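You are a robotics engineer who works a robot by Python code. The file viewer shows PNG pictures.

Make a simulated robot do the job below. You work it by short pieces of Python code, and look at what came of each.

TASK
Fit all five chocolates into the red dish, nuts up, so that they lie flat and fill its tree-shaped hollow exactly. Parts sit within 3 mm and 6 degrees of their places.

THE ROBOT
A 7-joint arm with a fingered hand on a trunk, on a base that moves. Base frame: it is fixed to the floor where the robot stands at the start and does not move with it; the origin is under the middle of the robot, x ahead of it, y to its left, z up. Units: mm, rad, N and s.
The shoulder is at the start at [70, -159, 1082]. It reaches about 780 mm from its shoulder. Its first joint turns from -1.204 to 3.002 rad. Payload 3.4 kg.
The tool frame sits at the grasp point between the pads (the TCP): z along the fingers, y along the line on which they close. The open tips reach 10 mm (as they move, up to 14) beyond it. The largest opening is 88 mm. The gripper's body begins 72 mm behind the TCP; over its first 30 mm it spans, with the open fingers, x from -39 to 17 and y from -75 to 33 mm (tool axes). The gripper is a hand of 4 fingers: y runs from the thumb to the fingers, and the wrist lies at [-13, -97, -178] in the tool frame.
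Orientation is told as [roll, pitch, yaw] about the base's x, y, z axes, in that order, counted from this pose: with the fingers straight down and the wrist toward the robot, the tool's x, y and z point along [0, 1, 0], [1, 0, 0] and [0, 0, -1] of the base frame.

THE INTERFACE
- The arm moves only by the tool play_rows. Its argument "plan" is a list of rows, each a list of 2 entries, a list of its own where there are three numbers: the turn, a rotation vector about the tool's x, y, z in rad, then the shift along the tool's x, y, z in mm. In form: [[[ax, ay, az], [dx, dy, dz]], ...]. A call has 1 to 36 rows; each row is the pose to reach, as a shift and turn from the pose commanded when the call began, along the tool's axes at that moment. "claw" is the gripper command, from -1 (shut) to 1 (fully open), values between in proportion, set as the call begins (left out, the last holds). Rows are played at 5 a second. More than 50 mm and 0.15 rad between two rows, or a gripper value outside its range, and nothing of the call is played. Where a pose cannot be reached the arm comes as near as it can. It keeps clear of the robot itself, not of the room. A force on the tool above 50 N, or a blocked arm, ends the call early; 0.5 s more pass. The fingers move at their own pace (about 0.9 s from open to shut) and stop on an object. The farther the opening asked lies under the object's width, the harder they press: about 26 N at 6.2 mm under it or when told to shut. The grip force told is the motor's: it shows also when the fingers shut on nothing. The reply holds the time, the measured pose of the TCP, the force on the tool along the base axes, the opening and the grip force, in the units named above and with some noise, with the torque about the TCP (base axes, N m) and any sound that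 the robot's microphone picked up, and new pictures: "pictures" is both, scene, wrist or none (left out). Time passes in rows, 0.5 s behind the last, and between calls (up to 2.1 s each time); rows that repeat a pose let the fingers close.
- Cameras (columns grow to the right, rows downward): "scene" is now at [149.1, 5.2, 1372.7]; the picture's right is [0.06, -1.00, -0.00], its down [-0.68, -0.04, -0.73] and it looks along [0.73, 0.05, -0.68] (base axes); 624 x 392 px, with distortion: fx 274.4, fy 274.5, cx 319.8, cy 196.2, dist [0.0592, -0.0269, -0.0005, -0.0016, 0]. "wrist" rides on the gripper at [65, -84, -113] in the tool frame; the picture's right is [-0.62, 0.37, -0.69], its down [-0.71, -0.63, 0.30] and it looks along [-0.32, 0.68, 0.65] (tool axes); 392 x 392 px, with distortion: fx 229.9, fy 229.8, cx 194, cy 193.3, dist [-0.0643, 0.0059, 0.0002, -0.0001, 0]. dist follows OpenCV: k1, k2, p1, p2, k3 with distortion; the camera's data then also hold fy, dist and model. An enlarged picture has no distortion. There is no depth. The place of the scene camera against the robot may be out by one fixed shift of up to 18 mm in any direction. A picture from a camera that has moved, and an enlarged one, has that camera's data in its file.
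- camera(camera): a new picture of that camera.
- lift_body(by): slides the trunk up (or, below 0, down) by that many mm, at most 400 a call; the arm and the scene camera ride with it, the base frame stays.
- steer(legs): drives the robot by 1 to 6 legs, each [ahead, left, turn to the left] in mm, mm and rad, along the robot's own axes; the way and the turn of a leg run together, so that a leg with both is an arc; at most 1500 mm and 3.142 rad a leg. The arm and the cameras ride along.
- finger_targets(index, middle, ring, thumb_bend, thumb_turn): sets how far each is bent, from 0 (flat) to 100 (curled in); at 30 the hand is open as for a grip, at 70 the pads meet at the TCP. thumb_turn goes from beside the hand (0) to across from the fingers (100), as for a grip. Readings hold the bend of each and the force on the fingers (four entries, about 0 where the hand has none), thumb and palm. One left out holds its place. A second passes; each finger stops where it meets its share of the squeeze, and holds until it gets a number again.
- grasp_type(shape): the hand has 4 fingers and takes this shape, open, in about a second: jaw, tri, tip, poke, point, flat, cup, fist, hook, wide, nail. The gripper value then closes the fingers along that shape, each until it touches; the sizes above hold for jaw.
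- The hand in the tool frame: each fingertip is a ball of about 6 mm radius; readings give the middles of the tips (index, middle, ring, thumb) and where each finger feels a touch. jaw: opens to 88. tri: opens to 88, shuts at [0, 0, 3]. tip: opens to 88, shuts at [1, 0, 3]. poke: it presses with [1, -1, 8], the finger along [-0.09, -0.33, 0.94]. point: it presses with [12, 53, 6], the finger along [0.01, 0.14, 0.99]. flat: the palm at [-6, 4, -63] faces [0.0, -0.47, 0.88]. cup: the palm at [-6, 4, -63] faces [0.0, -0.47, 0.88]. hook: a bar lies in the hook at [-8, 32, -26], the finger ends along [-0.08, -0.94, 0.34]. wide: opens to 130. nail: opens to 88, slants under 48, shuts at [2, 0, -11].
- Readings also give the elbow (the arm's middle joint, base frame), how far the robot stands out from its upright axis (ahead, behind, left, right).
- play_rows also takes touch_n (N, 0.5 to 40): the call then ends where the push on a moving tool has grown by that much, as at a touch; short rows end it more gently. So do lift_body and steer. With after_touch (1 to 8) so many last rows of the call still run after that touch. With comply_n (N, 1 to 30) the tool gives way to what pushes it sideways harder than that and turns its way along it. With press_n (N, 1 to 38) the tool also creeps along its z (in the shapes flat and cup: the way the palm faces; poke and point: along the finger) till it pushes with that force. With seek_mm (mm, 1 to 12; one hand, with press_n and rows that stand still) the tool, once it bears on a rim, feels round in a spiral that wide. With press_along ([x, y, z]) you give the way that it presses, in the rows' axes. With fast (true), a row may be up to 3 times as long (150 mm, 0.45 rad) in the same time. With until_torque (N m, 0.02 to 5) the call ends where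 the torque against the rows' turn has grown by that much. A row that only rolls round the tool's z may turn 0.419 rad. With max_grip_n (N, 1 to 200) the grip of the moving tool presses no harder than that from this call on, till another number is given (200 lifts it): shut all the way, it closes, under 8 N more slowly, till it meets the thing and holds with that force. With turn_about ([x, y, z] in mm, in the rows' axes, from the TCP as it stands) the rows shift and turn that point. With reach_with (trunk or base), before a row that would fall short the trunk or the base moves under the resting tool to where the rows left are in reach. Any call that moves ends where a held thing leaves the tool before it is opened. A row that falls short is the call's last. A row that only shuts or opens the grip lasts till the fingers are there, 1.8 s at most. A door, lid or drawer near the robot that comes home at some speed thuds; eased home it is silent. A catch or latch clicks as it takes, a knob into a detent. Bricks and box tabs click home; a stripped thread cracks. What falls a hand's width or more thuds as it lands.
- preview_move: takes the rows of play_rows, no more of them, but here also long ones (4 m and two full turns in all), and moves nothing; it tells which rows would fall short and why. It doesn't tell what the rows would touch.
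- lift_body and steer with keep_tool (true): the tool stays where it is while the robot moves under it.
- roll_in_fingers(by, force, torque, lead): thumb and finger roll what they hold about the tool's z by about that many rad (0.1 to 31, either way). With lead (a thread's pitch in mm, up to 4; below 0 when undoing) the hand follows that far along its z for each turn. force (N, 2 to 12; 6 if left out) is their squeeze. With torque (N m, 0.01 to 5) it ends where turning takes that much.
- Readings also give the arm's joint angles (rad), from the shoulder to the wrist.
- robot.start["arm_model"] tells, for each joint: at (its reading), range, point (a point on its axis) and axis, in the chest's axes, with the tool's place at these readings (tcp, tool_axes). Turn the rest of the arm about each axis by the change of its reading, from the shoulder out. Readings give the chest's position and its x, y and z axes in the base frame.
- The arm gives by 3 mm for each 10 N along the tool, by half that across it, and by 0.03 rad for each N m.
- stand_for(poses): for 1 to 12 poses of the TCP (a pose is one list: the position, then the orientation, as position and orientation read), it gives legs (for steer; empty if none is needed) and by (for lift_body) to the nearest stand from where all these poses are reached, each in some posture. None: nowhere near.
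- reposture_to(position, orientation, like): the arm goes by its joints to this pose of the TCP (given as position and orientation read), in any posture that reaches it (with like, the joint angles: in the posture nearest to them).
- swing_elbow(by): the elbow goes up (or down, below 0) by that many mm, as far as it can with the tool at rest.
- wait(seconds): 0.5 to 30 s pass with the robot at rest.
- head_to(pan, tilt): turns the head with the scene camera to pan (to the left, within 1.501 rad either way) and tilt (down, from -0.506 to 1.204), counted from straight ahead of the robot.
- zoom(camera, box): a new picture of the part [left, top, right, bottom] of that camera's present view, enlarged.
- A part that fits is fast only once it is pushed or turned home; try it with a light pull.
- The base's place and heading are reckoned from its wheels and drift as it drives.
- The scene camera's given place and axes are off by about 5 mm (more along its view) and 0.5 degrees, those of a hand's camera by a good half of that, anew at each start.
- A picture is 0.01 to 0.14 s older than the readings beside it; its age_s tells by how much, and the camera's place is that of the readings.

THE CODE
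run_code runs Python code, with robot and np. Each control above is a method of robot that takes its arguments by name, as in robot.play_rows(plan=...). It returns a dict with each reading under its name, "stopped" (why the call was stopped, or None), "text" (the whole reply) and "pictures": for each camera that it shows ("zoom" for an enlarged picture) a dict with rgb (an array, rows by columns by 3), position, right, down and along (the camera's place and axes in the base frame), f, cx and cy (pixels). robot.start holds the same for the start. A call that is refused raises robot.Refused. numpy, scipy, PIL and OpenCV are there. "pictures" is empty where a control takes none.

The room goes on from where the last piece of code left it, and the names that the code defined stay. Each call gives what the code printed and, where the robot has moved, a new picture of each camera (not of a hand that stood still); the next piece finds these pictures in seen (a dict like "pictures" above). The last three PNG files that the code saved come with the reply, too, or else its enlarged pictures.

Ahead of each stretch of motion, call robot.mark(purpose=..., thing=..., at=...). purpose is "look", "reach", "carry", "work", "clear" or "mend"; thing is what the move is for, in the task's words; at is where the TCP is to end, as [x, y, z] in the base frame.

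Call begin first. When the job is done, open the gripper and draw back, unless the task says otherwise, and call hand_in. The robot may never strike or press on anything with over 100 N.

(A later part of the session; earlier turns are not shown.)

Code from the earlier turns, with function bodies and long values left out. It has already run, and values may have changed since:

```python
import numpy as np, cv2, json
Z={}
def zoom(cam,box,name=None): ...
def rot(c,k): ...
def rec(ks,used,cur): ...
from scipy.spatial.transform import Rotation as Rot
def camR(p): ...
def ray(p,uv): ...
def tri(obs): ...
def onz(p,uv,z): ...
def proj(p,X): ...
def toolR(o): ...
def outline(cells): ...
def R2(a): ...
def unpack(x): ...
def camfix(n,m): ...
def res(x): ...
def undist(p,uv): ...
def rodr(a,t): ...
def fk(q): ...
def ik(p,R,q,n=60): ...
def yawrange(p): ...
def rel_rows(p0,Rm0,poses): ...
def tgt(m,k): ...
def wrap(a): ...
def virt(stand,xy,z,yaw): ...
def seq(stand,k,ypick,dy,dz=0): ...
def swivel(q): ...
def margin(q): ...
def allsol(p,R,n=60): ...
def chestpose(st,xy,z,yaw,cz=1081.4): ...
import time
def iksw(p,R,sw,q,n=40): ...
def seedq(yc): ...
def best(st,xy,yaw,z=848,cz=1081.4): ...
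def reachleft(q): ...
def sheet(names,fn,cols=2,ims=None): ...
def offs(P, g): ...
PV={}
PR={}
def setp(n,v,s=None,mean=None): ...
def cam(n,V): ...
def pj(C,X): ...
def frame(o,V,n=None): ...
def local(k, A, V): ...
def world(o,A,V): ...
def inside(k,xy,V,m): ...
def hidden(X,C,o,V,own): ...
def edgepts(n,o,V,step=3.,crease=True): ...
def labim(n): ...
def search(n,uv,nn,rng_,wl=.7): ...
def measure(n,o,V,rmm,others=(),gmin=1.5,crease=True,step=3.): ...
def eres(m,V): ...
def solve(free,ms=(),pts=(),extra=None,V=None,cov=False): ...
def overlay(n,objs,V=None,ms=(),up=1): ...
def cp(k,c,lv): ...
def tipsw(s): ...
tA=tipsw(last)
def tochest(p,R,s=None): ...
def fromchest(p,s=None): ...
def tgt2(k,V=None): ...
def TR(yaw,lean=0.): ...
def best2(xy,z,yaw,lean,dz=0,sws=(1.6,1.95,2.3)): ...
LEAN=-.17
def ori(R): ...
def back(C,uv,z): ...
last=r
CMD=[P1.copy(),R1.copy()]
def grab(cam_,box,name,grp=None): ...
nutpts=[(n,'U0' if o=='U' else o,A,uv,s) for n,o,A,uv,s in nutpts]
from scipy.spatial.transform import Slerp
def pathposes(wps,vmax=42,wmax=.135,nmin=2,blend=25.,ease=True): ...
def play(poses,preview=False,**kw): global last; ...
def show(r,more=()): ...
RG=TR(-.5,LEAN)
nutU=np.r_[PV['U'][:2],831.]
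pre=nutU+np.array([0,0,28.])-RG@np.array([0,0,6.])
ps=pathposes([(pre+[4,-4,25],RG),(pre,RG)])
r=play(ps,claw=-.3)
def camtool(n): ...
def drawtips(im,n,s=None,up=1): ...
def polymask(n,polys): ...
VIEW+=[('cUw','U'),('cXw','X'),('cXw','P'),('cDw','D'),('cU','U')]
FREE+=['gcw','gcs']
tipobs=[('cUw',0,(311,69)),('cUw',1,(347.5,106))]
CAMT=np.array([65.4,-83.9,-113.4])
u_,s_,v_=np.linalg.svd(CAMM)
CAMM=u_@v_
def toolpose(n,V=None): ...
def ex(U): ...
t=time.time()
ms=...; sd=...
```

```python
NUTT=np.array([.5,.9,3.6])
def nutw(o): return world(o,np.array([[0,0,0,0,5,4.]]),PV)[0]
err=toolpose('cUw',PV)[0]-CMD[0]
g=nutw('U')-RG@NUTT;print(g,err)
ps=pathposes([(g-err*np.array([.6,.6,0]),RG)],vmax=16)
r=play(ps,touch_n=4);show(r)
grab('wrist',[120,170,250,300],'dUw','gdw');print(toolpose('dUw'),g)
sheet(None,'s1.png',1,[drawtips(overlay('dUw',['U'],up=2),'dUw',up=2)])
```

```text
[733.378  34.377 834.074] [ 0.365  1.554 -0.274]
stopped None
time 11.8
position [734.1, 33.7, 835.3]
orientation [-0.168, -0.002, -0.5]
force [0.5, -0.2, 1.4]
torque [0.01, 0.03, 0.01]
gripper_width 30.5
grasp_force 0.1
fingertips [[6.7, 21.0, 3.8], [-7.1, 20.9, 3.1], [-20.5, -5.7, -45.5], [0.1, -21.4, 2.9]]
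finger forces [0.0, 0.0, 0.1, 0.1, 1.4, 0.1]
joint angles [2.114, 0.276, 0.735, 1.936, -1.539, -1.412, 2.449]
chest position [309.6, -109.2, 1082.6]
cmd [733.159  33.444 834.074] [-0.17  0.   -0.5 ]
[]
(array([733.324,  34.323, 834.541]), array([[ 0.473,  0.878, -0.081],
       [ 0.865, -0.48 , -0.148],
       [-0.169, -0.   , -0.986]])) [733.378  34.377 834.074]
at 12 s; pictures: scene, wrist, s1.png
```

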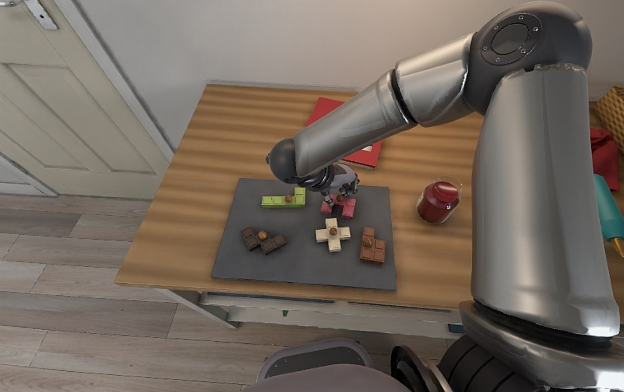

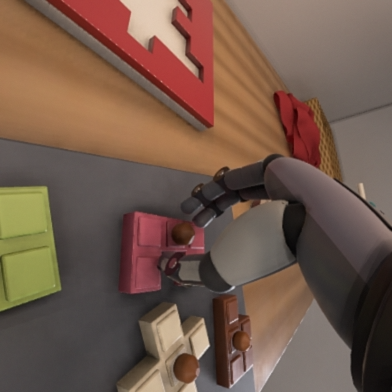

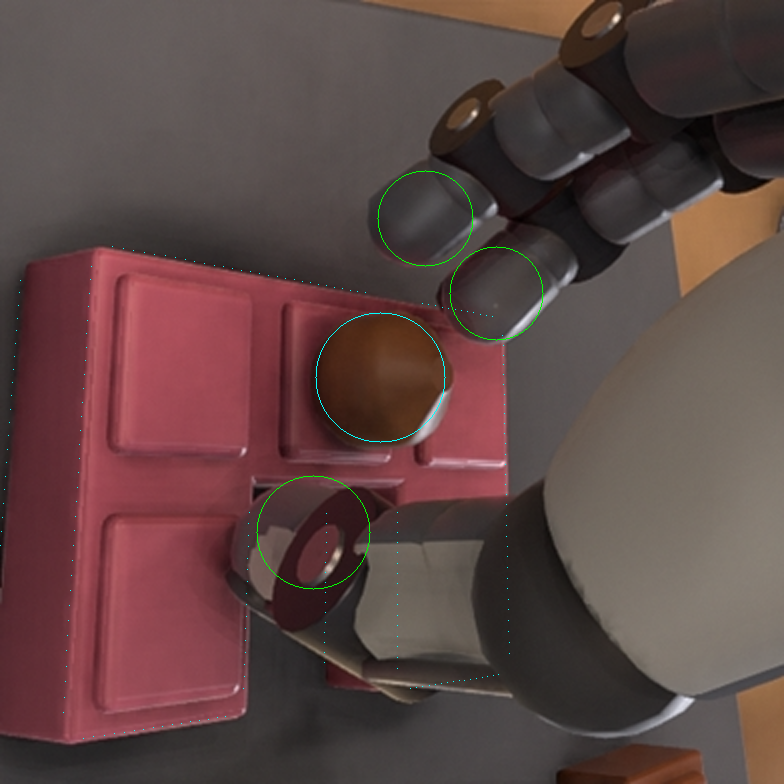

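```python
p=CMD[0]+[0,0,1.3]
r=play([(p,RG)]*5,claw=-1,max_grip_n=14);show(r,('bend',))
grab('wrist',[120,170,250,300],'eUw','gew');print(toolpose('eUw')[0])
sheet(None,'s1.png',1,[drawtips(overlay('eUw',['U'],up=2),'eUw',up=2)])
```

```text
stopped None
time 13.4
position [732.6, 34.2, 835.8]
orientation [-0.168, -0.002, -0.5]
force [-0.3, 0.3, 1.8]
torque [-0.02, -0.01, -0.01]
gripper_width 5.7
grasp_force 9.7
fingertips [[6.7, 7.0, 3.8], [-7.2, 8.9, 2.7], [-20.2, -5.5, -49.1], [-0.1, -11.0, 3.2]]
finger forces [5.8, 4.6, 0.0, 0.0, 9.7, 0.0]
joint angles [2.115, 0.276, 0.737, 1.939, -1.539, -1.412, 2.45]
chest position [309.5, -109.2, 1082.6]
bend [67.0, 67.0, 97.0, 66.0, 100.0]
cmd [733.159  33.444 835.374] [-0.17  0.   -0.5 ]
[]
[731.89   35.445 836.251]
at 13 s; pictures: scene, wrist, s1.png
```

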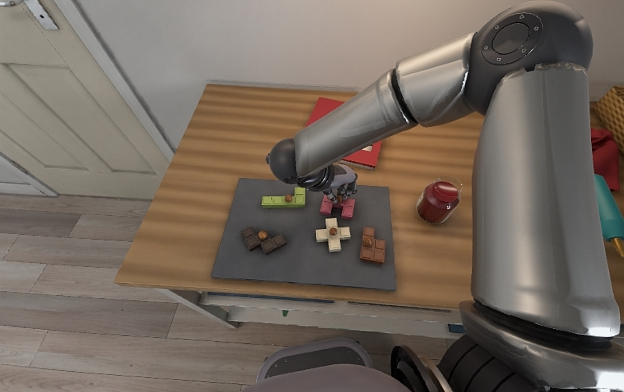

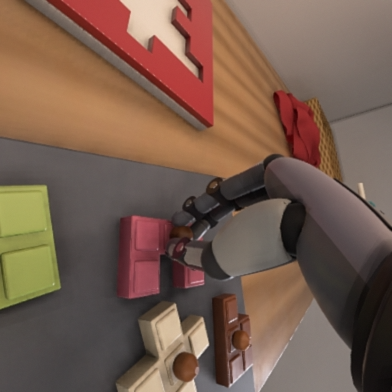

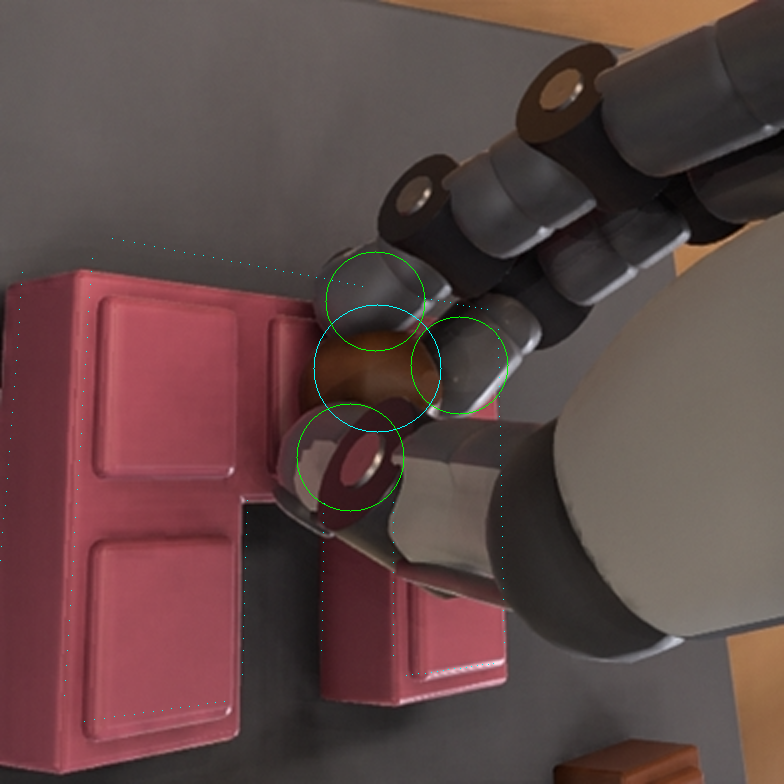

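```python
grab('wrist',[155,200,220,265],'eN','gew');grab('scene',[314,180,366,216],'eU','ges')
grab('wrist',[110,195,220,305],'eUw2','gew')
def frompix(nsrc,ndst,P):
    a,b=Z[nsrc],Z[ndst];P=np.array(P,float)
    return np.c_[(P[:,0]-a['cx'])/a['f']*b['f']+b['cx'],(P[:,1]-a['cy'])/a['f']*b['f']+b['cy']]
HM=[np.array([(305,270),(370,150),(520,30),(784,0),(784,680),(600,675),(480,615),(380,585),(290,535),(262,480),(285,400),(290,330)])/2]
def handmask(n): polymask(n,[frompix('eUw',n,P) for P in HM])
handmask('eUw');handmask('eUw2')
def fit6(o,imgs,init=None,rs=(3,1.5,.8,.6),others=(),tilt=.2,zs=20,crease=True,V=None):
    V=V or PV
    if init is not None: setp(o,init);PR[o]=(np.array(init,float),np.array([20,20,.5,zs,tilt,tilt]))
    for rmm in rs:
        ms=[m for m in(measure(n,o,V,rmm,step=2.,others=others,crease=crease) for n in imgs) if m is not None and len(m['A'])]
        sd=solve([o],ms,cov=True,V=V)
    e=np.concatenate([eres(m,V)/m['sc'] for m in ms])
    print(o,V[o],'sd',sd[o],'n',len(e),'med',round(float(np.median(np.abs(e))),2),'out',round(float(np.mean(np.abs(e)>.4)),2))
    return ms
for n in('dUw',):
    polymask(n,[np.array([(215,560),(270,465),(540,480),(600,330),(784,230),(784,740),(400,710)])/2,np.array([(360,200),(560,0),(784,0),(784,230),(500,350),(430,320)])/2])
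fit6('Ud',['dUw'],[*PV['U'],PV['zm'][0],0,0])
fit6('Ue',['eUw','eUw2'],[*(PV['U']+[-3,2,0]),PV['zm'][0],0,0])
t,Rt=toolpose('eUw');print('nut in tool',Rt.T@(nutw('Ue')-t))
sheet(None,'s1.png',2,[drawtips(overlay('eN',['Ue'],up=2),'eN',up=2),overlay('eUw2',['Ue'],up=2),drawtips(overlay('eU',['Ue']),'eU')])
```

```text
Ud [733.765  33.543  -1.407 810.6    -0.003   0.007] sd [0.239 0.321 0.007 0.312 0.006 0.012] n 87 med 0.03 out 0.01
Ue [730.378  35.812  -1.383 811.768  -0.002   0.009] sd [0.114 0.232 0.002 0.289 0.004 0.011] n 216 med 0.05 out 0.0
nut in tool [ 0.486 -1.36   4.488]
at 13 s; pictures: s1.png
```

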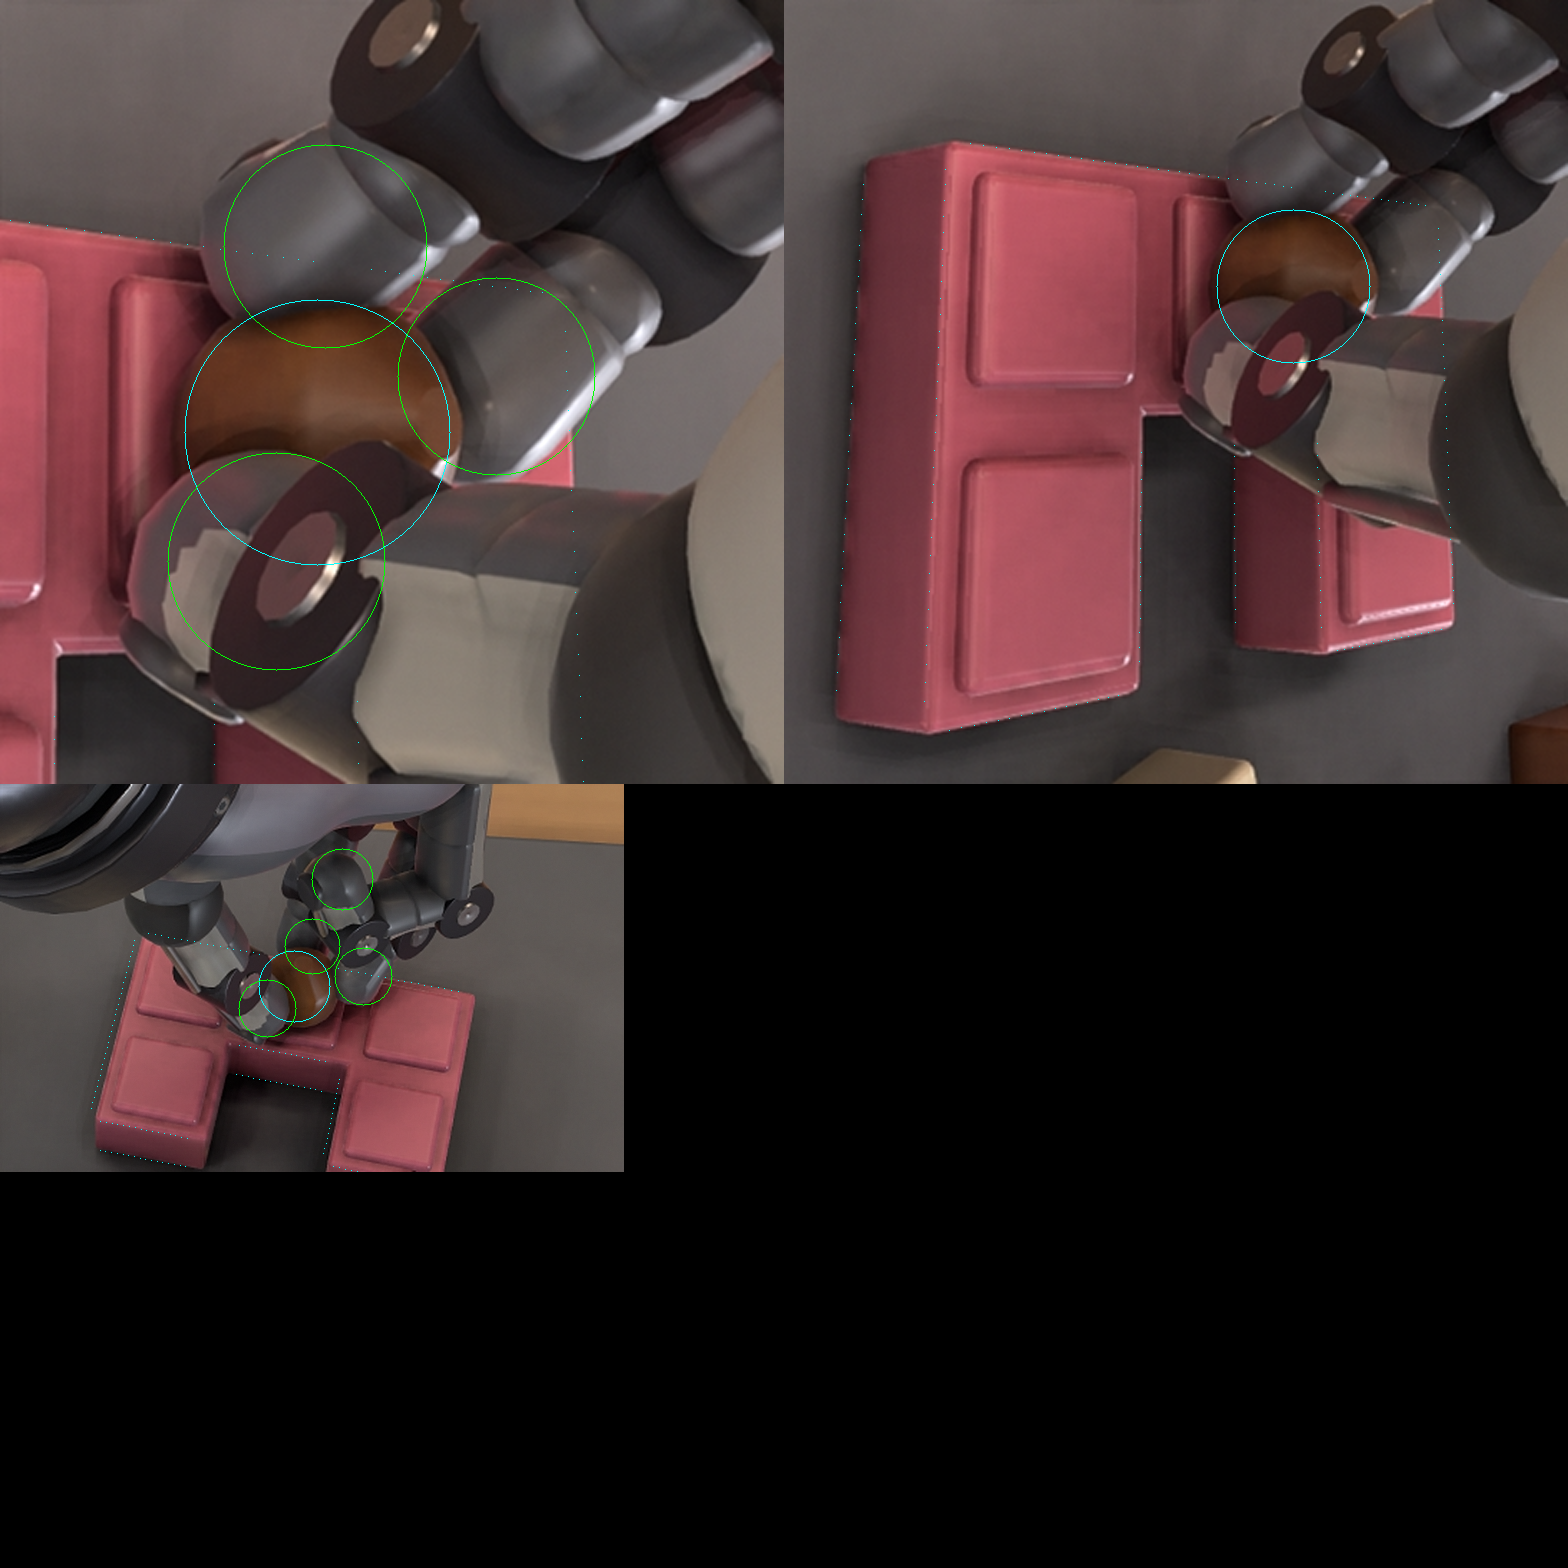

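```python
def place_pose(o,n,goal,dz):
    """tool pose that brings the held piece o (as seen in view n) level to goal=(x,y,yaw), dz over the dish floor"""
    tp,Rp=frame(o,PV);t,Rt=toolpose(n,PV)
    Rg=Rot.from_rotvec([0,0,goal[2]]).as_matrix();dR=Rg@Rp.T
    return np.r_[goal[:2],PV['zf'][0]+dz]+dR@(t-tp),dR@Rt
PV['Ue'][4:]=0
hp,hR=place_pose('Ue','eUw',tgt2('U'),16);print(hp,ori(hR))
hR=TR(ori(hR)[2],LEAN)
p0=CMD[0].copy()
ps=pathposes([(p0+[0,0,14],RG)],vmax=9,ease=False)
sv=list(CMD);CMD[:]=[ps[-1][0],ps[-1][1]]
ps+=pathposes([(p0+[8,2,38],RG),(hp+[-15,-3,22],hR),(hp,hR)],vmax=30,wmax=.12,blend=15);CMD[:]=sv
print(len(ps),play(ps,preview=True))
robot.mark(purpose='carry',thing='the pink chocolate',at=(hp-[0,0,16]).tolist())
r=play(ps);show(r)
```

```text
[960.428  82.335 850.865] [-0.17  -0.001  0.992]
18 every row is in reach
fingertips at the last pose, as now bent (base frame): [[959.0, 92.0, 846.0], [972.0, 86.0, 849.0], [968.0, 71.0, 903.0], [955.0, 73.0, 849.0]]
stopped None
time 17.6
position [960.1, 82.7, 849.5]
orientation [-0.168, 0.0, 0.994]
force [0.7, 0.6, -0.5]
torque [0.0, 0.01, -0.02]
gripper_width 3.4
grasp_force 9.3
fingertips [[7.9, 5.6, 4.2], [-7.2, 8.9, 2.7], [-20.7, -3.1, -55.6], [-0.1, -11.0, 3.2]]
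finger forces [6.3, 6.2, 0.0, 0.0, 9.7, 0.0]
joint angles [1.911, 0.614, 0.785, 1.279, -1.405, -0.496, 0.183]
chest position [310.3, -109.5, 1082.6]
cmd [960.428  82.335 850.865] [-0.17   0.     0.992]
[]
at 18 s; pictures: scene, wrist
```

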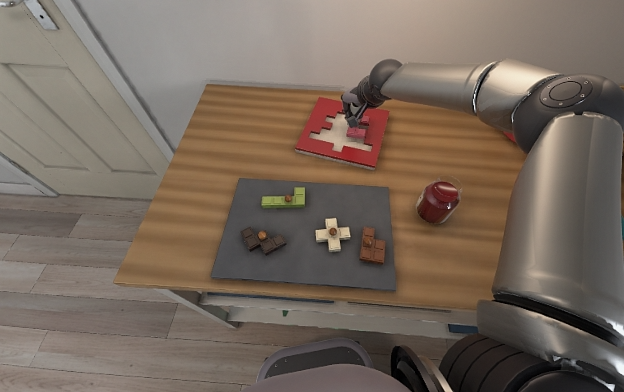

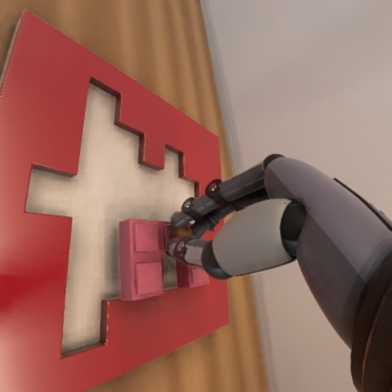

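```python
def held_guess(o,n0,n1):
    tp,Rp=frame(o,PV);t0,Ra=toolpose(n0,PV);t1,Rb=toolpose(n1,PV)
    return topar(t1+Rb@Ra.T@(tp-t0),Rb@Ra.T@Rp)
def topar(t,Rm):
    z=Rm[:,2];ax=np.cross([0,0,1],z);s=np.linalg.norm(ax);rv=ax/s*np.arcsin(s) if s>1e-9 else np.zeros(3)
    Rz=Rot.from_rotvec(rv).as_matrix().T@Rm
    return np.array([t[0],t[1],np.arctan2(Rz[1,0],Rz[0,0]),t[2],rv[0],rv[1]])
grab('wrist',[105,195,225,315],'fw1','gfw');grab('wrist',[15,60,215,260],'fw2','gfw');grab('wrist',[20,190,222,392],'fw3','gfw')
grab('scene',[328,108,384,146],'fs1','gfs');grab('scene',[295,100,395,170],'fs2','gfs')
setp('Uf',held_guess('Ue','eUw','fw1'))
sheet(None,'s1.png',3,[overlay(n,['Uf','D']) for n in('fw1','fw2','fw3')])
sheet(None,'s2.png',2,[overlay(n,['Uf','D']) for n in('fs1','fs2')])
print(PV['Uf'],toolpose('fw1')[0])
```

```text
[959.772  80.433   0.109 825.212  -0.001   0.004] [960.348  81.93  849.692]
at 18 s; pictures: s1.png, s2.png
```

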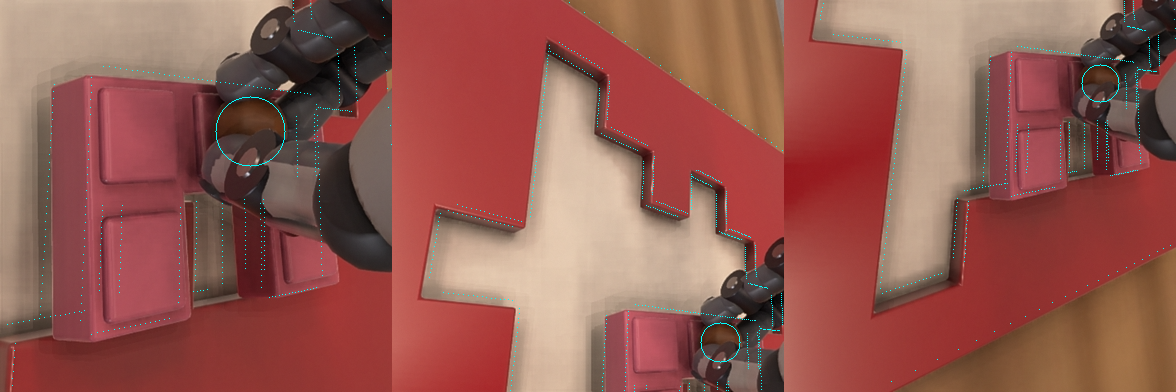

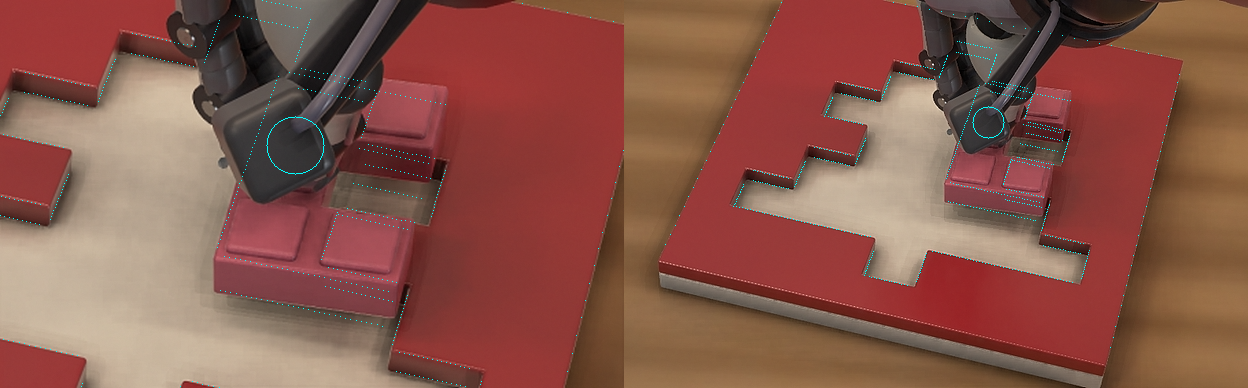

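```python
def handmask(n):
    p=Z[n];w=robot.start['pictures']['wrist']
    polys=[frompix('eUw',n,P) for P in HM]
    # the rest of the hand, in full-picture pixels
    P=np.array([(255,160),(275,150),(392,150),(392,392),(340,392),(295,275),(230,285),(240,200)],float)
    polys.append(np.c_[(P[:,0]-w['cx'])/w['f']*p['f']+p['cx'],(P[:,1]-w['cy'])/w['f']*p['f']+p['cy']])
    polymask(n,polys)
def automask(n,dil=7):
    L=labim(n);m=((np.hypot(L[...,1],L[...,2])<8.5)&(L[...,0]<62)).astype(np.uint8)
    m=cv2.morphologyEx(m,cv2.MORPH_OPEN,np.ones((5,5),np.uint8));m=cv2.morphologyEx(m,cv2.MORPH_CLOSE,np.ones((13,13),np.uint8))
    Z[n]['mask']=cv2.dilate(m,np.ones((2*dil+1,2*dil+1),np.uint8))>0
def showfit(n,ms,up=1):
    im=cv2.resize(Z[n]['rgb'],None,fx=up,fy=up,interpolation=cv2.INTER_CUBIC)
    if 'mask' in Z[n]:
        mk=cv2.resize(Z[n]['mask'].astype(np.uint8),None,fx=up,fy=up,interpolation=cv2.INTER_NEAREST)>0;im[mk]=(im[mk]*.75+np.array([0,0,50])).astype(np.uint8)
    for m in ms:
        if m is None or m['n']!=n: continue
        e=eres(m,PV)/m['sc'];U=pj(cam(n,PV),world(m['o'],m['A'],PV))
        for u,ee in zip(U,e): cv2.circle(im,tuple(int(v) for v in np.round((u+.5)*up-.5)),1,(0,255,255) if abs(ee)<.35 else (255,255,0),-1)
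    return im
def fitcam(g,imgs,others=(),rs=(2.5,1.2,.7),sig=(1.2,.003)):
    PR[g]=(np.zeros(6),np.array([sig[0]]*3+[sig[1]]*3))
    for rmm in rs:
        ms=[m for m in(measure(n,'D',PV,rmm,step=3,others=others) for n in imgs) if m is not None and len(m['A'])]
        sd=solve([g],ms,cov=True)
    e=np.concatenate([eres(m,PV)/m['sc'] for m in ms])
    print(g,PV[g],'n',len(e),'med',round(float(np.median(np.abs(e))),2),'out',round(float(np.mean(np.abs(e)>.4)),2));return ms
for n in('fw1','fw2','fw3'): handmask(n)
for n in('fs1','fs2'): automask(n)
mw=fitcam('gfw',['fw2','fw3'],['Uf']);msn=fitcam('gfs',['fs1','fs2'],['Uf'])
pp=[('fw1','Uf',cp('U',c,l),np.array(uv),1.5) for c,l,uv in[((-1.5,.5),1,(84,77)),((-1.5,.5),0,(53,88)),((-1.5,-1.5),1,(90,339)),((-1.5,-1.5),0,(52,334)),((-.5,-1.5),1,(191,316)),((1.5,-1.5),1,(339,283))]]
pp+=[('fs1','Uf',cp('U',c,l),np.array(uv),2) for c,l,uv in[((-1.5,.5),1,(214,255)),((-1.5,.5),0,(214,292)),((-1.5,-1.5),0,(396,318)),((1.5,-1.5),1,(447,85))]]
solve(['Uf'],pts=pp);print(PV['Uf'])
fit6('Uf_w',['fw1','fw3'],PV['Uf'],rs=(1.2,.7,.6));fit6('Uf_s',['fs1'],PV['Uf'],rs=(1.2,.7,.6))
mp=fit6('Uf',['fw1','fw3','fs1'],PV['Uf'],rs=(1.2,.7,.6));print(tgt2('U'))
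t,Rt=toolpose('fw1',PV);print('nut in tool',Rt.T@(nutw('Uf')-t))
sheet(None,'s1.png',3,[showfit(n,mw+mp) for n in('fw1','fw2','fw3')])
sheet(None,'s2.png',2,[showfit(n,msn+mp) for n in('fs1','fs2')])
```

```text
gfw [ 0.329 -1.85   1.826  0.    -0.001  0.   ] n 315 med 0.03 out 0.02
gfs [-0.052  0.427  0.291 -0.001 -0.    -0.   ] n 411 med 0.06 out 0.12
[964.744  82.002   0.136 822.549  -0.059  -0.074]
Uf_w [962.676  81.603   0.136 824.102  -0.076  -0.056] sd [0.237 0.135 0.003 0.282 0.012 0.005] n 234 med 0.06 out 0.04
Uf_s [963.118  81.744   0.137 823.472  -0.072  -0.061] sd [4.937 1.368 0.016 4.662 0.02  0.01 ] n 104 med 0.07 out 0.0
Uf [962.781  81.628   0.136 823.949  -0.071  -0.057] sd [0.212 0.101 0.002 0.237 0.008 0.003] n 340 med 0.07 out 0.02
[959.943  80.857   0.108]
nut in tool [ 0.083 -0.879  5.493]
at 18 s; pictures: s1.png, s2.png
```

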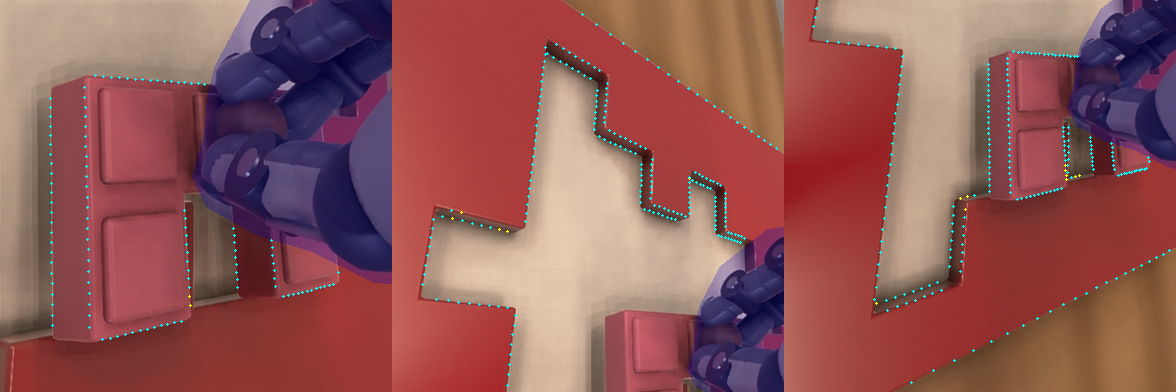

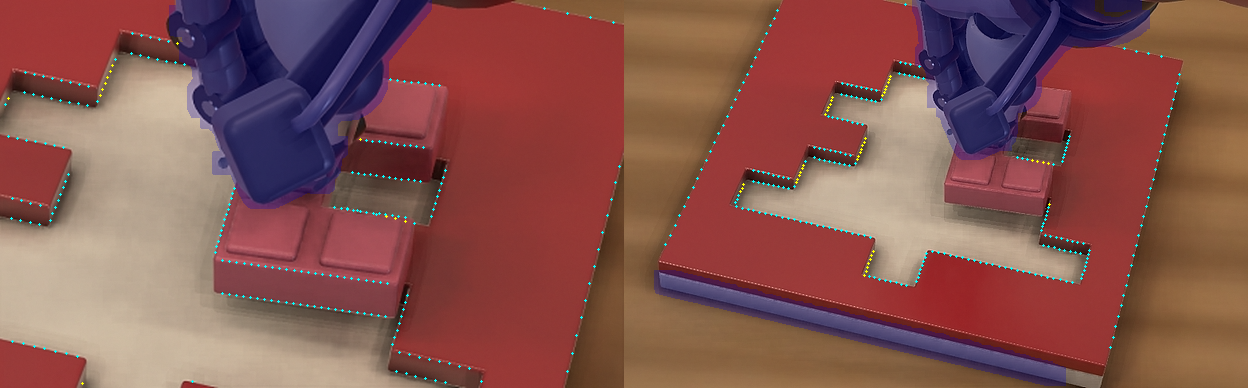

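```python
def corr_pose(o,n,goal,dz,level=1.):
    """commanded pose after the move that takes the held piece o to goal, dz over the floor"""
    tp,Rp=frame(o,PV);t,Rt=toolpose(n,PV)
    v=PV[o];Rg=Rot.from_rotvec([v[4]*(1-level),v[5]*(1-level),0]).as_matrix()@Rot.from_rotvec([0,0,goal[2]]).as_matrix();dR=Rg@Rp.T
    tn=np.r_[goal[:2],PV['zf'][0]+dz]+dR@(t-tp)
    return CMD[0]+(tn-t),dR@CMD[1]
def goalof(k,b=(0,0)):
    g=tgt2(k);g[:2]+=R2(PV['D'][2])@np.array(b,float);return g
def dishrel(o,k=None):
    k=k or o[0];g=tgt2(k);v=PV[o]
    return np.r_[R2(-PV['D'][2])@(v[:2]-g[:2]),np.degrees(wrap(v[2]-g[2]))]
cnt=[0]
def wbox(o,pad=12):
    w=robot.start['pictures']['wrist'];C=cam('fw1',PV)
def look_held(k,oprev,nprev,others=(),sbox=None,rs=(2.5,1.2,.7,.6),wb=None):
    cnt[0]+=1;t='h%d'%cnt[0];gw,gs='g'+t+'w','g'+t+'s'
    grab('wrist',wb or [105,195,225,315],t+'w1',gw);grab('wrist',WB2,t+'w2',gw);grab('wrist',WB3,t+'w3',gw)
    grab('scene',sbox or SB,t+'s1',gs);grab('scene',[295,100,395,170],t+'s2',gs)
    for n in('w1','w2','w3'): handmask(t+n)
    for n in('s1','s2'): automask(t+n)
    if Z[nprev].get('grp') in PV and np.linalg.norm(Z[nprev]['position']-Z[t+'w1']['position'])<60: PV[gw][:]=PV[Z[nprev]['grp']]
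    o=k+t;setp(o,held_guess(oprev,nprev,t+'w1'));oth=[o]+list(others)
    mw=fitcam(gw,[t+'w2',t+'w3'],oth);msn=fitcam(gs,[t+'s1',t+'s2'],oth)
    g0=held_guess(oprev,nprev,t+'w1');print('expected',g0)
    mp=fit6(o,[t+'w1',t+'w3',t+'s1'],g0,rs=rs,others=['D']+list(others),crease=(k!='W'))
    tt,Rt=toolpose(t+'w1',PV);print('nut in tool',Rt.T@(nutw(o)-tt),'rel dish',dishrel(o),'dz',PV[o][3]-PV['zf'][0],'tilt deg',np.degrees(PV[o][4:]))
    sheet(None,'s1.png',3,[showfit(t+n,mw+mp) for n in('w1','w2','w3')]);sheet(None,'s2.png',2,[showfit(t+n,msn+mp) for n in('s1','s2')])
    return o,t+'w1'
WB2=[15,60,215,260];WB3=[20,190,222,392];SB=[328,108,384,146]
pn,Rn=corr_pose('Uf','fw1',goalof('U',(.2,0)),10);print(pn,ori(Rn),CMD[0])
r=play(pathposes([(pn,Rn)],vmax=4,wmax=.05),touch_n=3);show(r)
o,n=look_held('U','Uf','fw1')
```

```text
[959.093  79.545 847.457] [-0.083 -0.028  0.963] [960.428  82.335 850.865]
stopped None
time 19.1
position [958.5, 79.1, 846.6]
orientation [-0.08, -0.027, 0.963]
force [0.5, 0.3, 0.6]
torque [0.0, 0.01, 0.02]
gripper_width 3.4
grasp_force 9.6
fingertips [[7.9, 5.6, 4.2], [-7.2, 8.9, 2.7], [-20.7, -3.1, -55.6], [-0.1, -11.0, 3.2]]
finger forces [6.4, 6.1, 0.0, 0.0, 9.8, 0.1]
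joint angles [1.88, 0.663, 0.831, 1.276, -1.33, -0.476, 0.138]
chest position [310.3, -109.6, 1082.6]
cmd [959.093  79.545 847.457] [-0.083 -0.028  0.963]
[]
gh1w [ 0.105 -0.704  1.506  0.    -0.    -0.   ] n 310 med 0.04 out 0.01
gh1s [-0.101  0.33   0.192 -0.001 -0.     0.   ] n 410 med 0.06 out 0.1
expected [959.493  80.888   0.108 820.84    0.002   0.   ]
Uh1 [959.627  80.825   0.113 820.827  -0.001  -0.006] sd [0.203 0.093 0.002 0.25  0.008 0.003] n 326 med 0.06 out 0.0
nut in tool [ 0.068 -0.876  5.508] rel dish [-0.003 -0.318  0.255] dz 10.444996255409706 tilt deg [-0.034 -0.339]
at 19 s; pictures: scene, wrist, s1.png, s2.png
```

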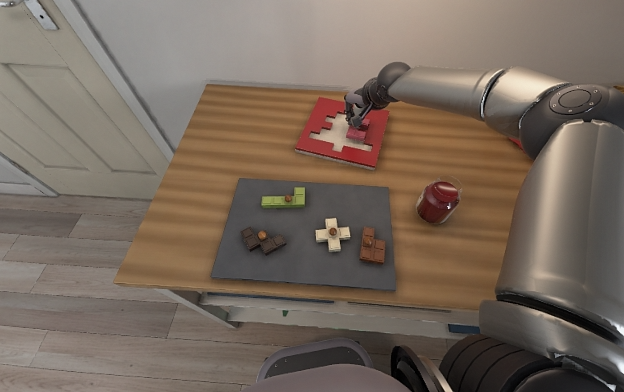

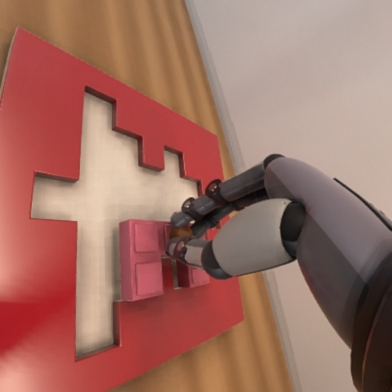

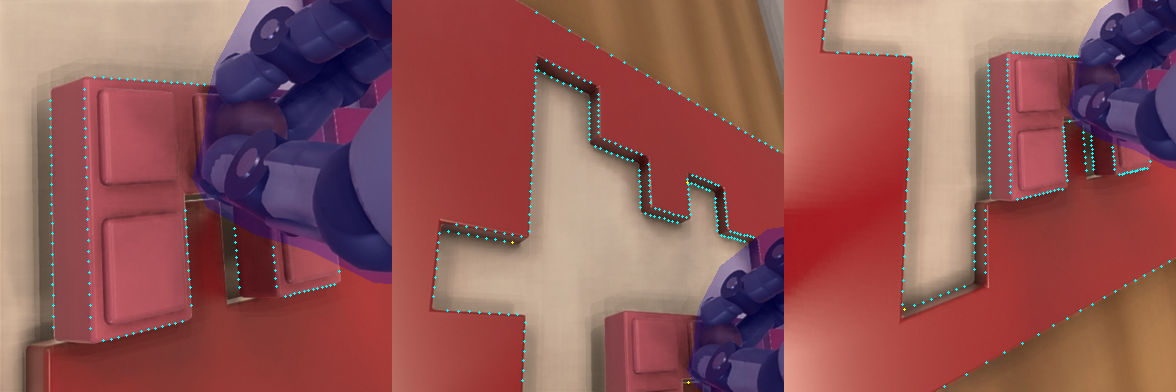

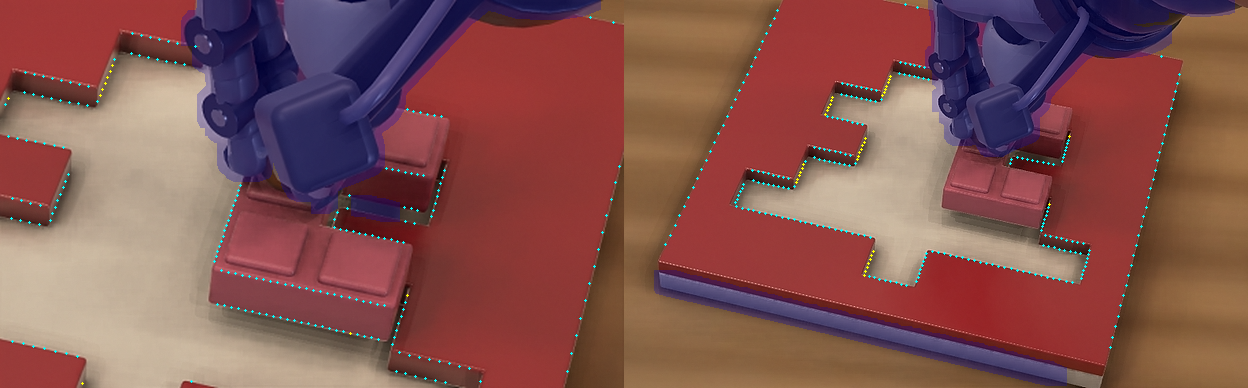

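```python
pn,Rn=corr_pose(o,n,goalof('U',(.2,0)),-1.5);print(pn,ori(Rn),CMD[0])
r=play(pathposes([(pn,Rn)],vmax=2.5,wmax=.05,ease=False),touch_n=3);show(r)
o,n=look_held('U',o,n)
```

```text
[959.584  79.362 835.512] [-0.078 -0.026  0.958] [959.093  79.545 847.457]
stopped None
time 20.7
position [959.7, 79.5, 835.4]
orientation [-0.079, -0.027, 0.956]
force [-1.6, -1.1, 0.9]
torque [0.0, 0.02, -0.07]
gripper_width 3.4
grasp_force 9.4
fingertips [[7.9, 5.6, 4.2], [-7.2, 8.9, 2.7], [-20.7, -3.1, -55.6], [-0.1, -11.0, 3.2]]
finger forces [6.4, 6.0, 0.0, 0.0, 10.5, 0.0]
joint angles [1.855, 0.649, 0.82, 1.257, -1.33, -0.454, 0.148]
chest position [310.0, -109.7, 1082.6]
cmd [959.584  79.362 835.512] [-0.078 -0.026  0.958]
[]
gh2w [ 0.552 -0.574  1.714 -0.     0.    -0.   ] n 299 med 0.04 out 0.0
gh2s [-0.003  0.32   0.215 -0.    -0.    -0.   ] n 405 med 0.06 out 0.11
expected [960.891  81.542   0.104 810.183   0.     -0.005]
Uh2 [960.871  81.316   0.105 810.179  -0.008  -0.004] sd [0.209 0.099 0.003 0.254 0.008 0.004] n 305 med 0.07 out 0.02
nut in tool [ 0.018 -0.914  5.515] rel dish [-0.357  0.972 -0.184] dz -0.2025102402739094 tilt deg [-0.448 -0.201]
at 21 s; pictures: scene, wrist, s1.png, s2.png
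```

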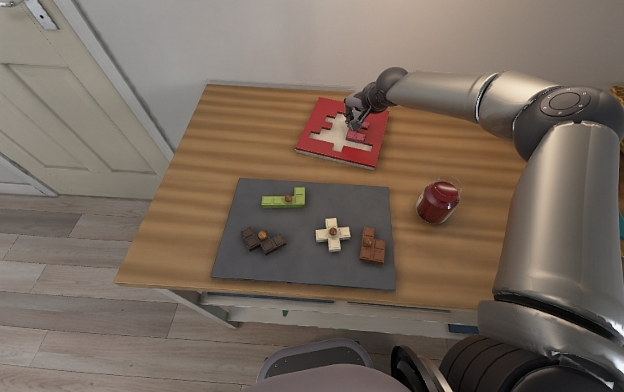

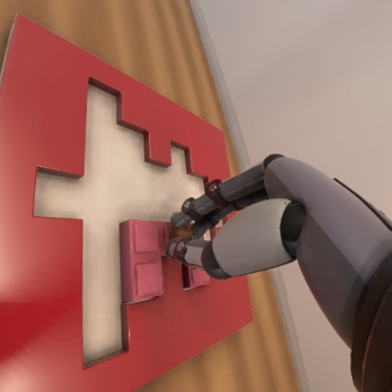

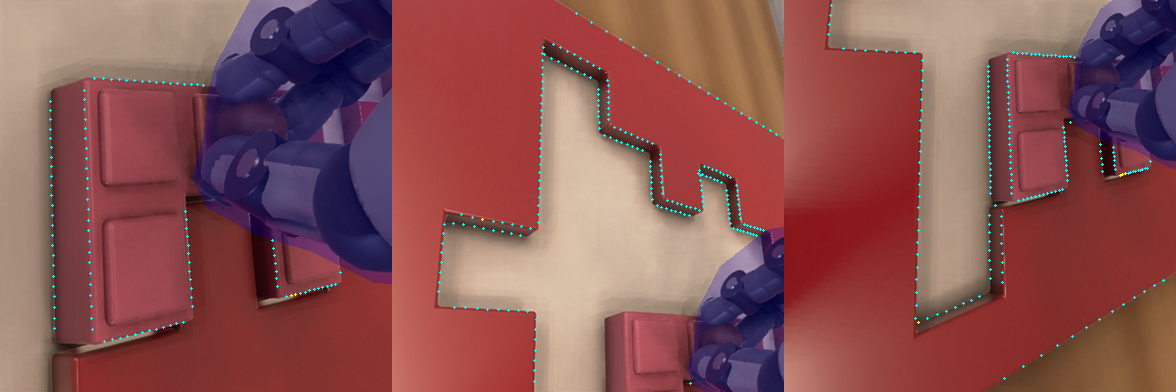

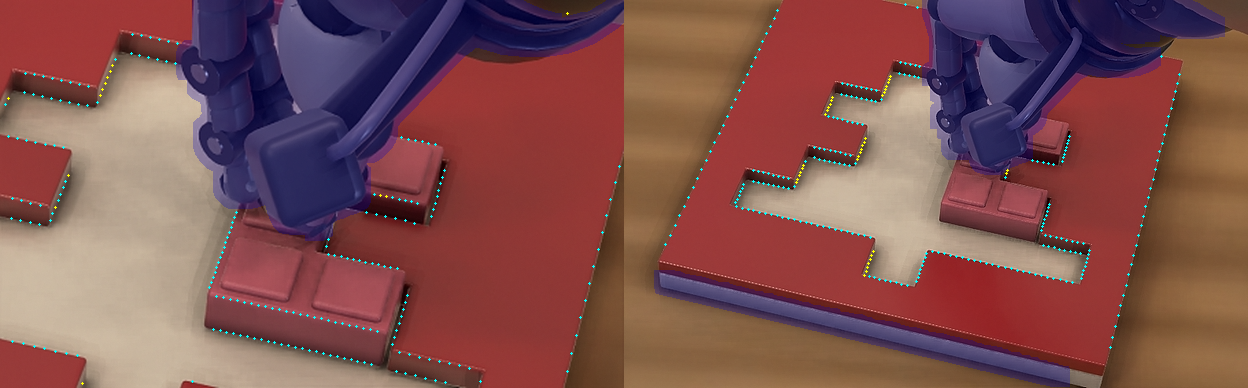

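```python
d=R2(PV['D'][2])@np.array([.65,-.9])
r=play([(CMD[0]+np.r_[d*.6,0],CMD[1]),(CMD[0]+np.r_[d,0],CMD[1])]);show(r)
o,n=look_held('U',o,n)
```

```text
stopped None
time 21.7
position [958.9, 78.8, 835.2]
orientation [-0.079, -0.029, 0.956]
force [0.0, 1.6, 2.5]
torque [0.01, 0.0, 0.04]
gripper_width 4.1
grasp_force 13.8
fingertips [[6.9, 5.3, 4.0], [-8.8, 9.2, 3.0], [-20.7, -3.1, -55.6], [0.4, -9.9, 1.4]]
finger forces [9.0, 6.6, 0.0, 0.0, 13.1, 0.1]
joint angles [1.861, 0.654, 0.815, 1.267, -1.335, -0.449, 0.154]
chest position [309.9, -109.5, 1082.6]
cmd [958.76   78.618 835.512] [-0.078 -0.026  0.958]
[]
gh3w [ 0.01  -0.363  1.498 -0.001  0.     0.001] n 297 med 0.04 out 0.01
gh3s [ 0.079  0.244  0.219 -0.     0.    -0.   ] n 363 med 0.06 out 0.12
expected [959.902  79.966   0.105 809.876  -0.007  -0.003]
Uh3 [960.672  80.203   0.099 810.159  -0.006  -0.003] sd [0.212 0.095 0.002 0.252 0.008 0.004] n 304 med 0.07 out 0.0
nut in tool [-0.501 -0.283  5.289] rel dish [ 0.729  0.654 -0.535] dz -0.22326493447974372 tilt deg [-0.349 -0.158]
at 22 s; pictures: scene, wrist, s1.png, s2.png
```

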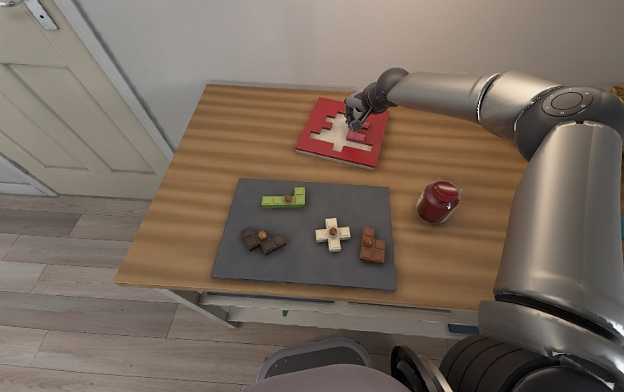

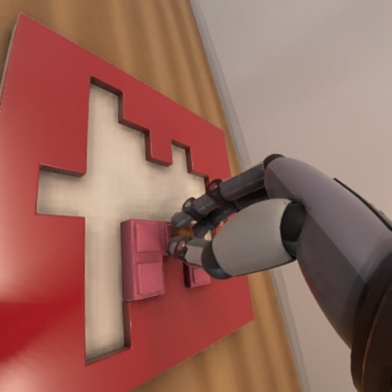

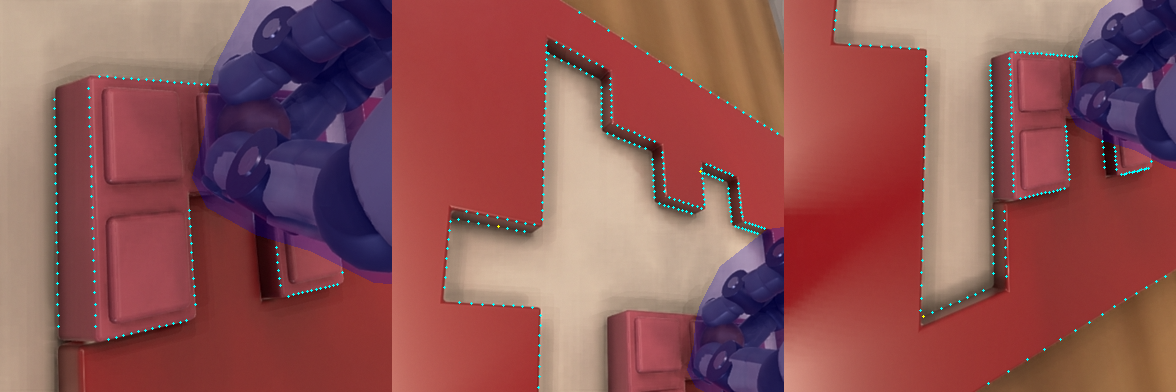

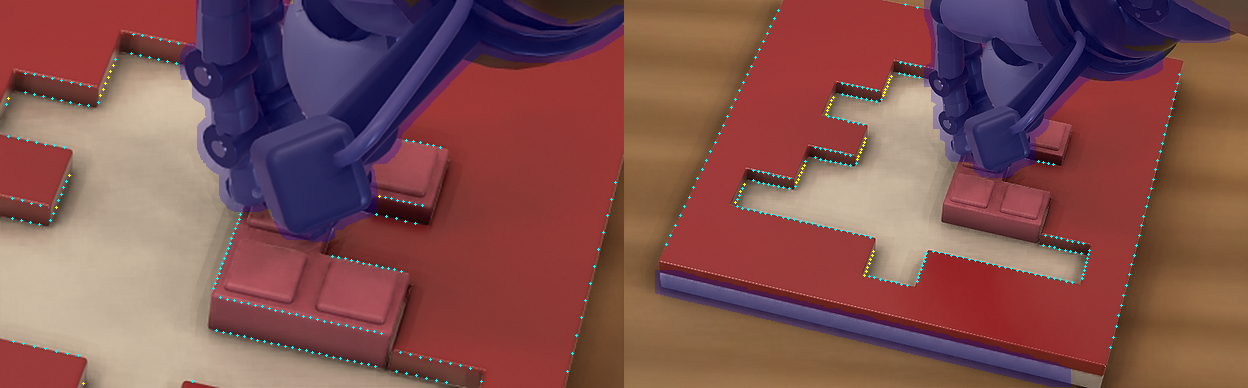

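```python
def look_mat(k,box):
    cnt[0]+=1;t='m%d'%cnt[0];grab('scene',box,t,'g'+t);PV['g'+t][:]=PV['gh3s']*0
    old=PV[k].copy();setp(k+t,old);PR.pop(k+t,None)
    for rmm in(3,1.5,.7): m=measure(t,k+t,PV,rmm,step=2,crease=(k!='W'));solve([k+t],[m])
    e=eres(m,PV)/m['sc'];print(k,PV[k+t],'change',PV[k+t]-old,'med',np.median(np.abs(e)).round(2),'out',np.mean(np.abs(e)>.4).round(2));return t,m
MB=dict(L=[252,178,316,218],W=[232,220,296,260],X=[301,215,365,255],P=[341,225,405,265])
for k in MB: look_mat(k,MB[k])
def trial(k,yp,lean,dy=None):
    dy=wrap(tgt2(k)[2]-PV[k][2]) if dy is None else dy
    a=np.r_[PV[k][:2],836];b=np.r_[tgt2(k)[:2],836];Ra,Rb=TR(yp,lean),TR(yp+dy,lean);up=np.array([0,0,40.])
    y0=ori(CMD[1])[2];P=[(CMD[0]+up,CMD[1])]
    P+=[(CMD[0]+(a-CMD[0])*s+up,TR(y0+(yp-y0)*s,lean)) for s in np.linspace(0,1,7)[1:]]+[(a,Ra)]
    P+=[(a+(b-a)*s+up,TR(yp+dy*s,lean)) for s in np.linspace(0,1,9)]+[(b,Rb)]
    print(k,yp,lean,round(yp+dy,2),play(P,preview=True).split('\n')[0])
dX=wrap(tgt2('X')[2]-PV['X'][2])
for lean in(0,-.08):
    for yp in(-.5,-.3,-.1): trial('X',yp,lean,dX+np.pi/2)
    for yp in(1.3,1.6,1.8): trial('X',yp,lean,dX)
```

```text
L [688.159 138.675  -1.142] change [-0.13  -0.087  0.   ] med 0.06 out 0.0
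W [587.668 146.748  -2.206] change [-0.183 -0.089 -0.   ] med 0.09 out 0.0
X [652.446  17.076  -1.061] change [-0.119 -0.08  -0.   ] med 0.08 out 0.0
P [660.795 -55.949  -1.357] change [-0.108 -0.047 -0.001] med 0.05 out 0.0
X -0.5 0 0.67 every row is in reach
X -0.3 0 0.87 every row is in reach
X -0.1 0 1.07 every row is in reach
X 1.3 0 0.9 would fall short: row 7, 9 (row 7: joint 4 at its end (1 is at the shoulder); short by 5.0 mm and 0.0 rad; another posture of the arm reaches the last pose; with reach_with the robot looks for a place from which the rows are in reach)
X 1.6 0 1.2 every row is in reach
X 1.8 0 1.4 would fall short: row 17, 18 (row 17: the arm is stretched; short by 17.0 mm and 0.017 rad; no clear posture reaches the last pose from here; it does with the base 100.0 mm ahead and 0.0 to the left; it does with the tool turned by [0.297, -0.436, 0.0] rad about the base axes; with reach_with the robot looks for a place from which the rows are in reach)
X -0.5 -0.08 0.67 every row is in reach
X -0.3 -0.08 0.87 every row is in reach
X -0.1 -0.08 1.07 every row is in reach
X 1.3 -0.08 0.9 would fall short: row 7, 8, 9 (row 7: joint 4 at its end (1 is at the shoulder); short by 16.0 mm and 0.017 rad; another posture of the arm reaches the last pose; with reach_with the robot looks for a place from which the rows are in reach)
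X 1.6 -0.08 1.2 every row is in reach
X 1.8 -0.08 1.4 would fall short: row 17, 18 (row 17: the arm is stretched; short by 4.0 mm and 0.0 rad; no clear posture reaches the last pose from here; it does with the base 100.0 mm ahead and 0.0 to the left; it does with the tool turned by [0.297, -0.436, 0.035] rad about the base axes; with reach_with the robot looks for a place from which the rows are in reach)
at 22 s; pictures: scene, wrist, 103_zoom.png, 104_zoom.png, 105_zoom.png
```

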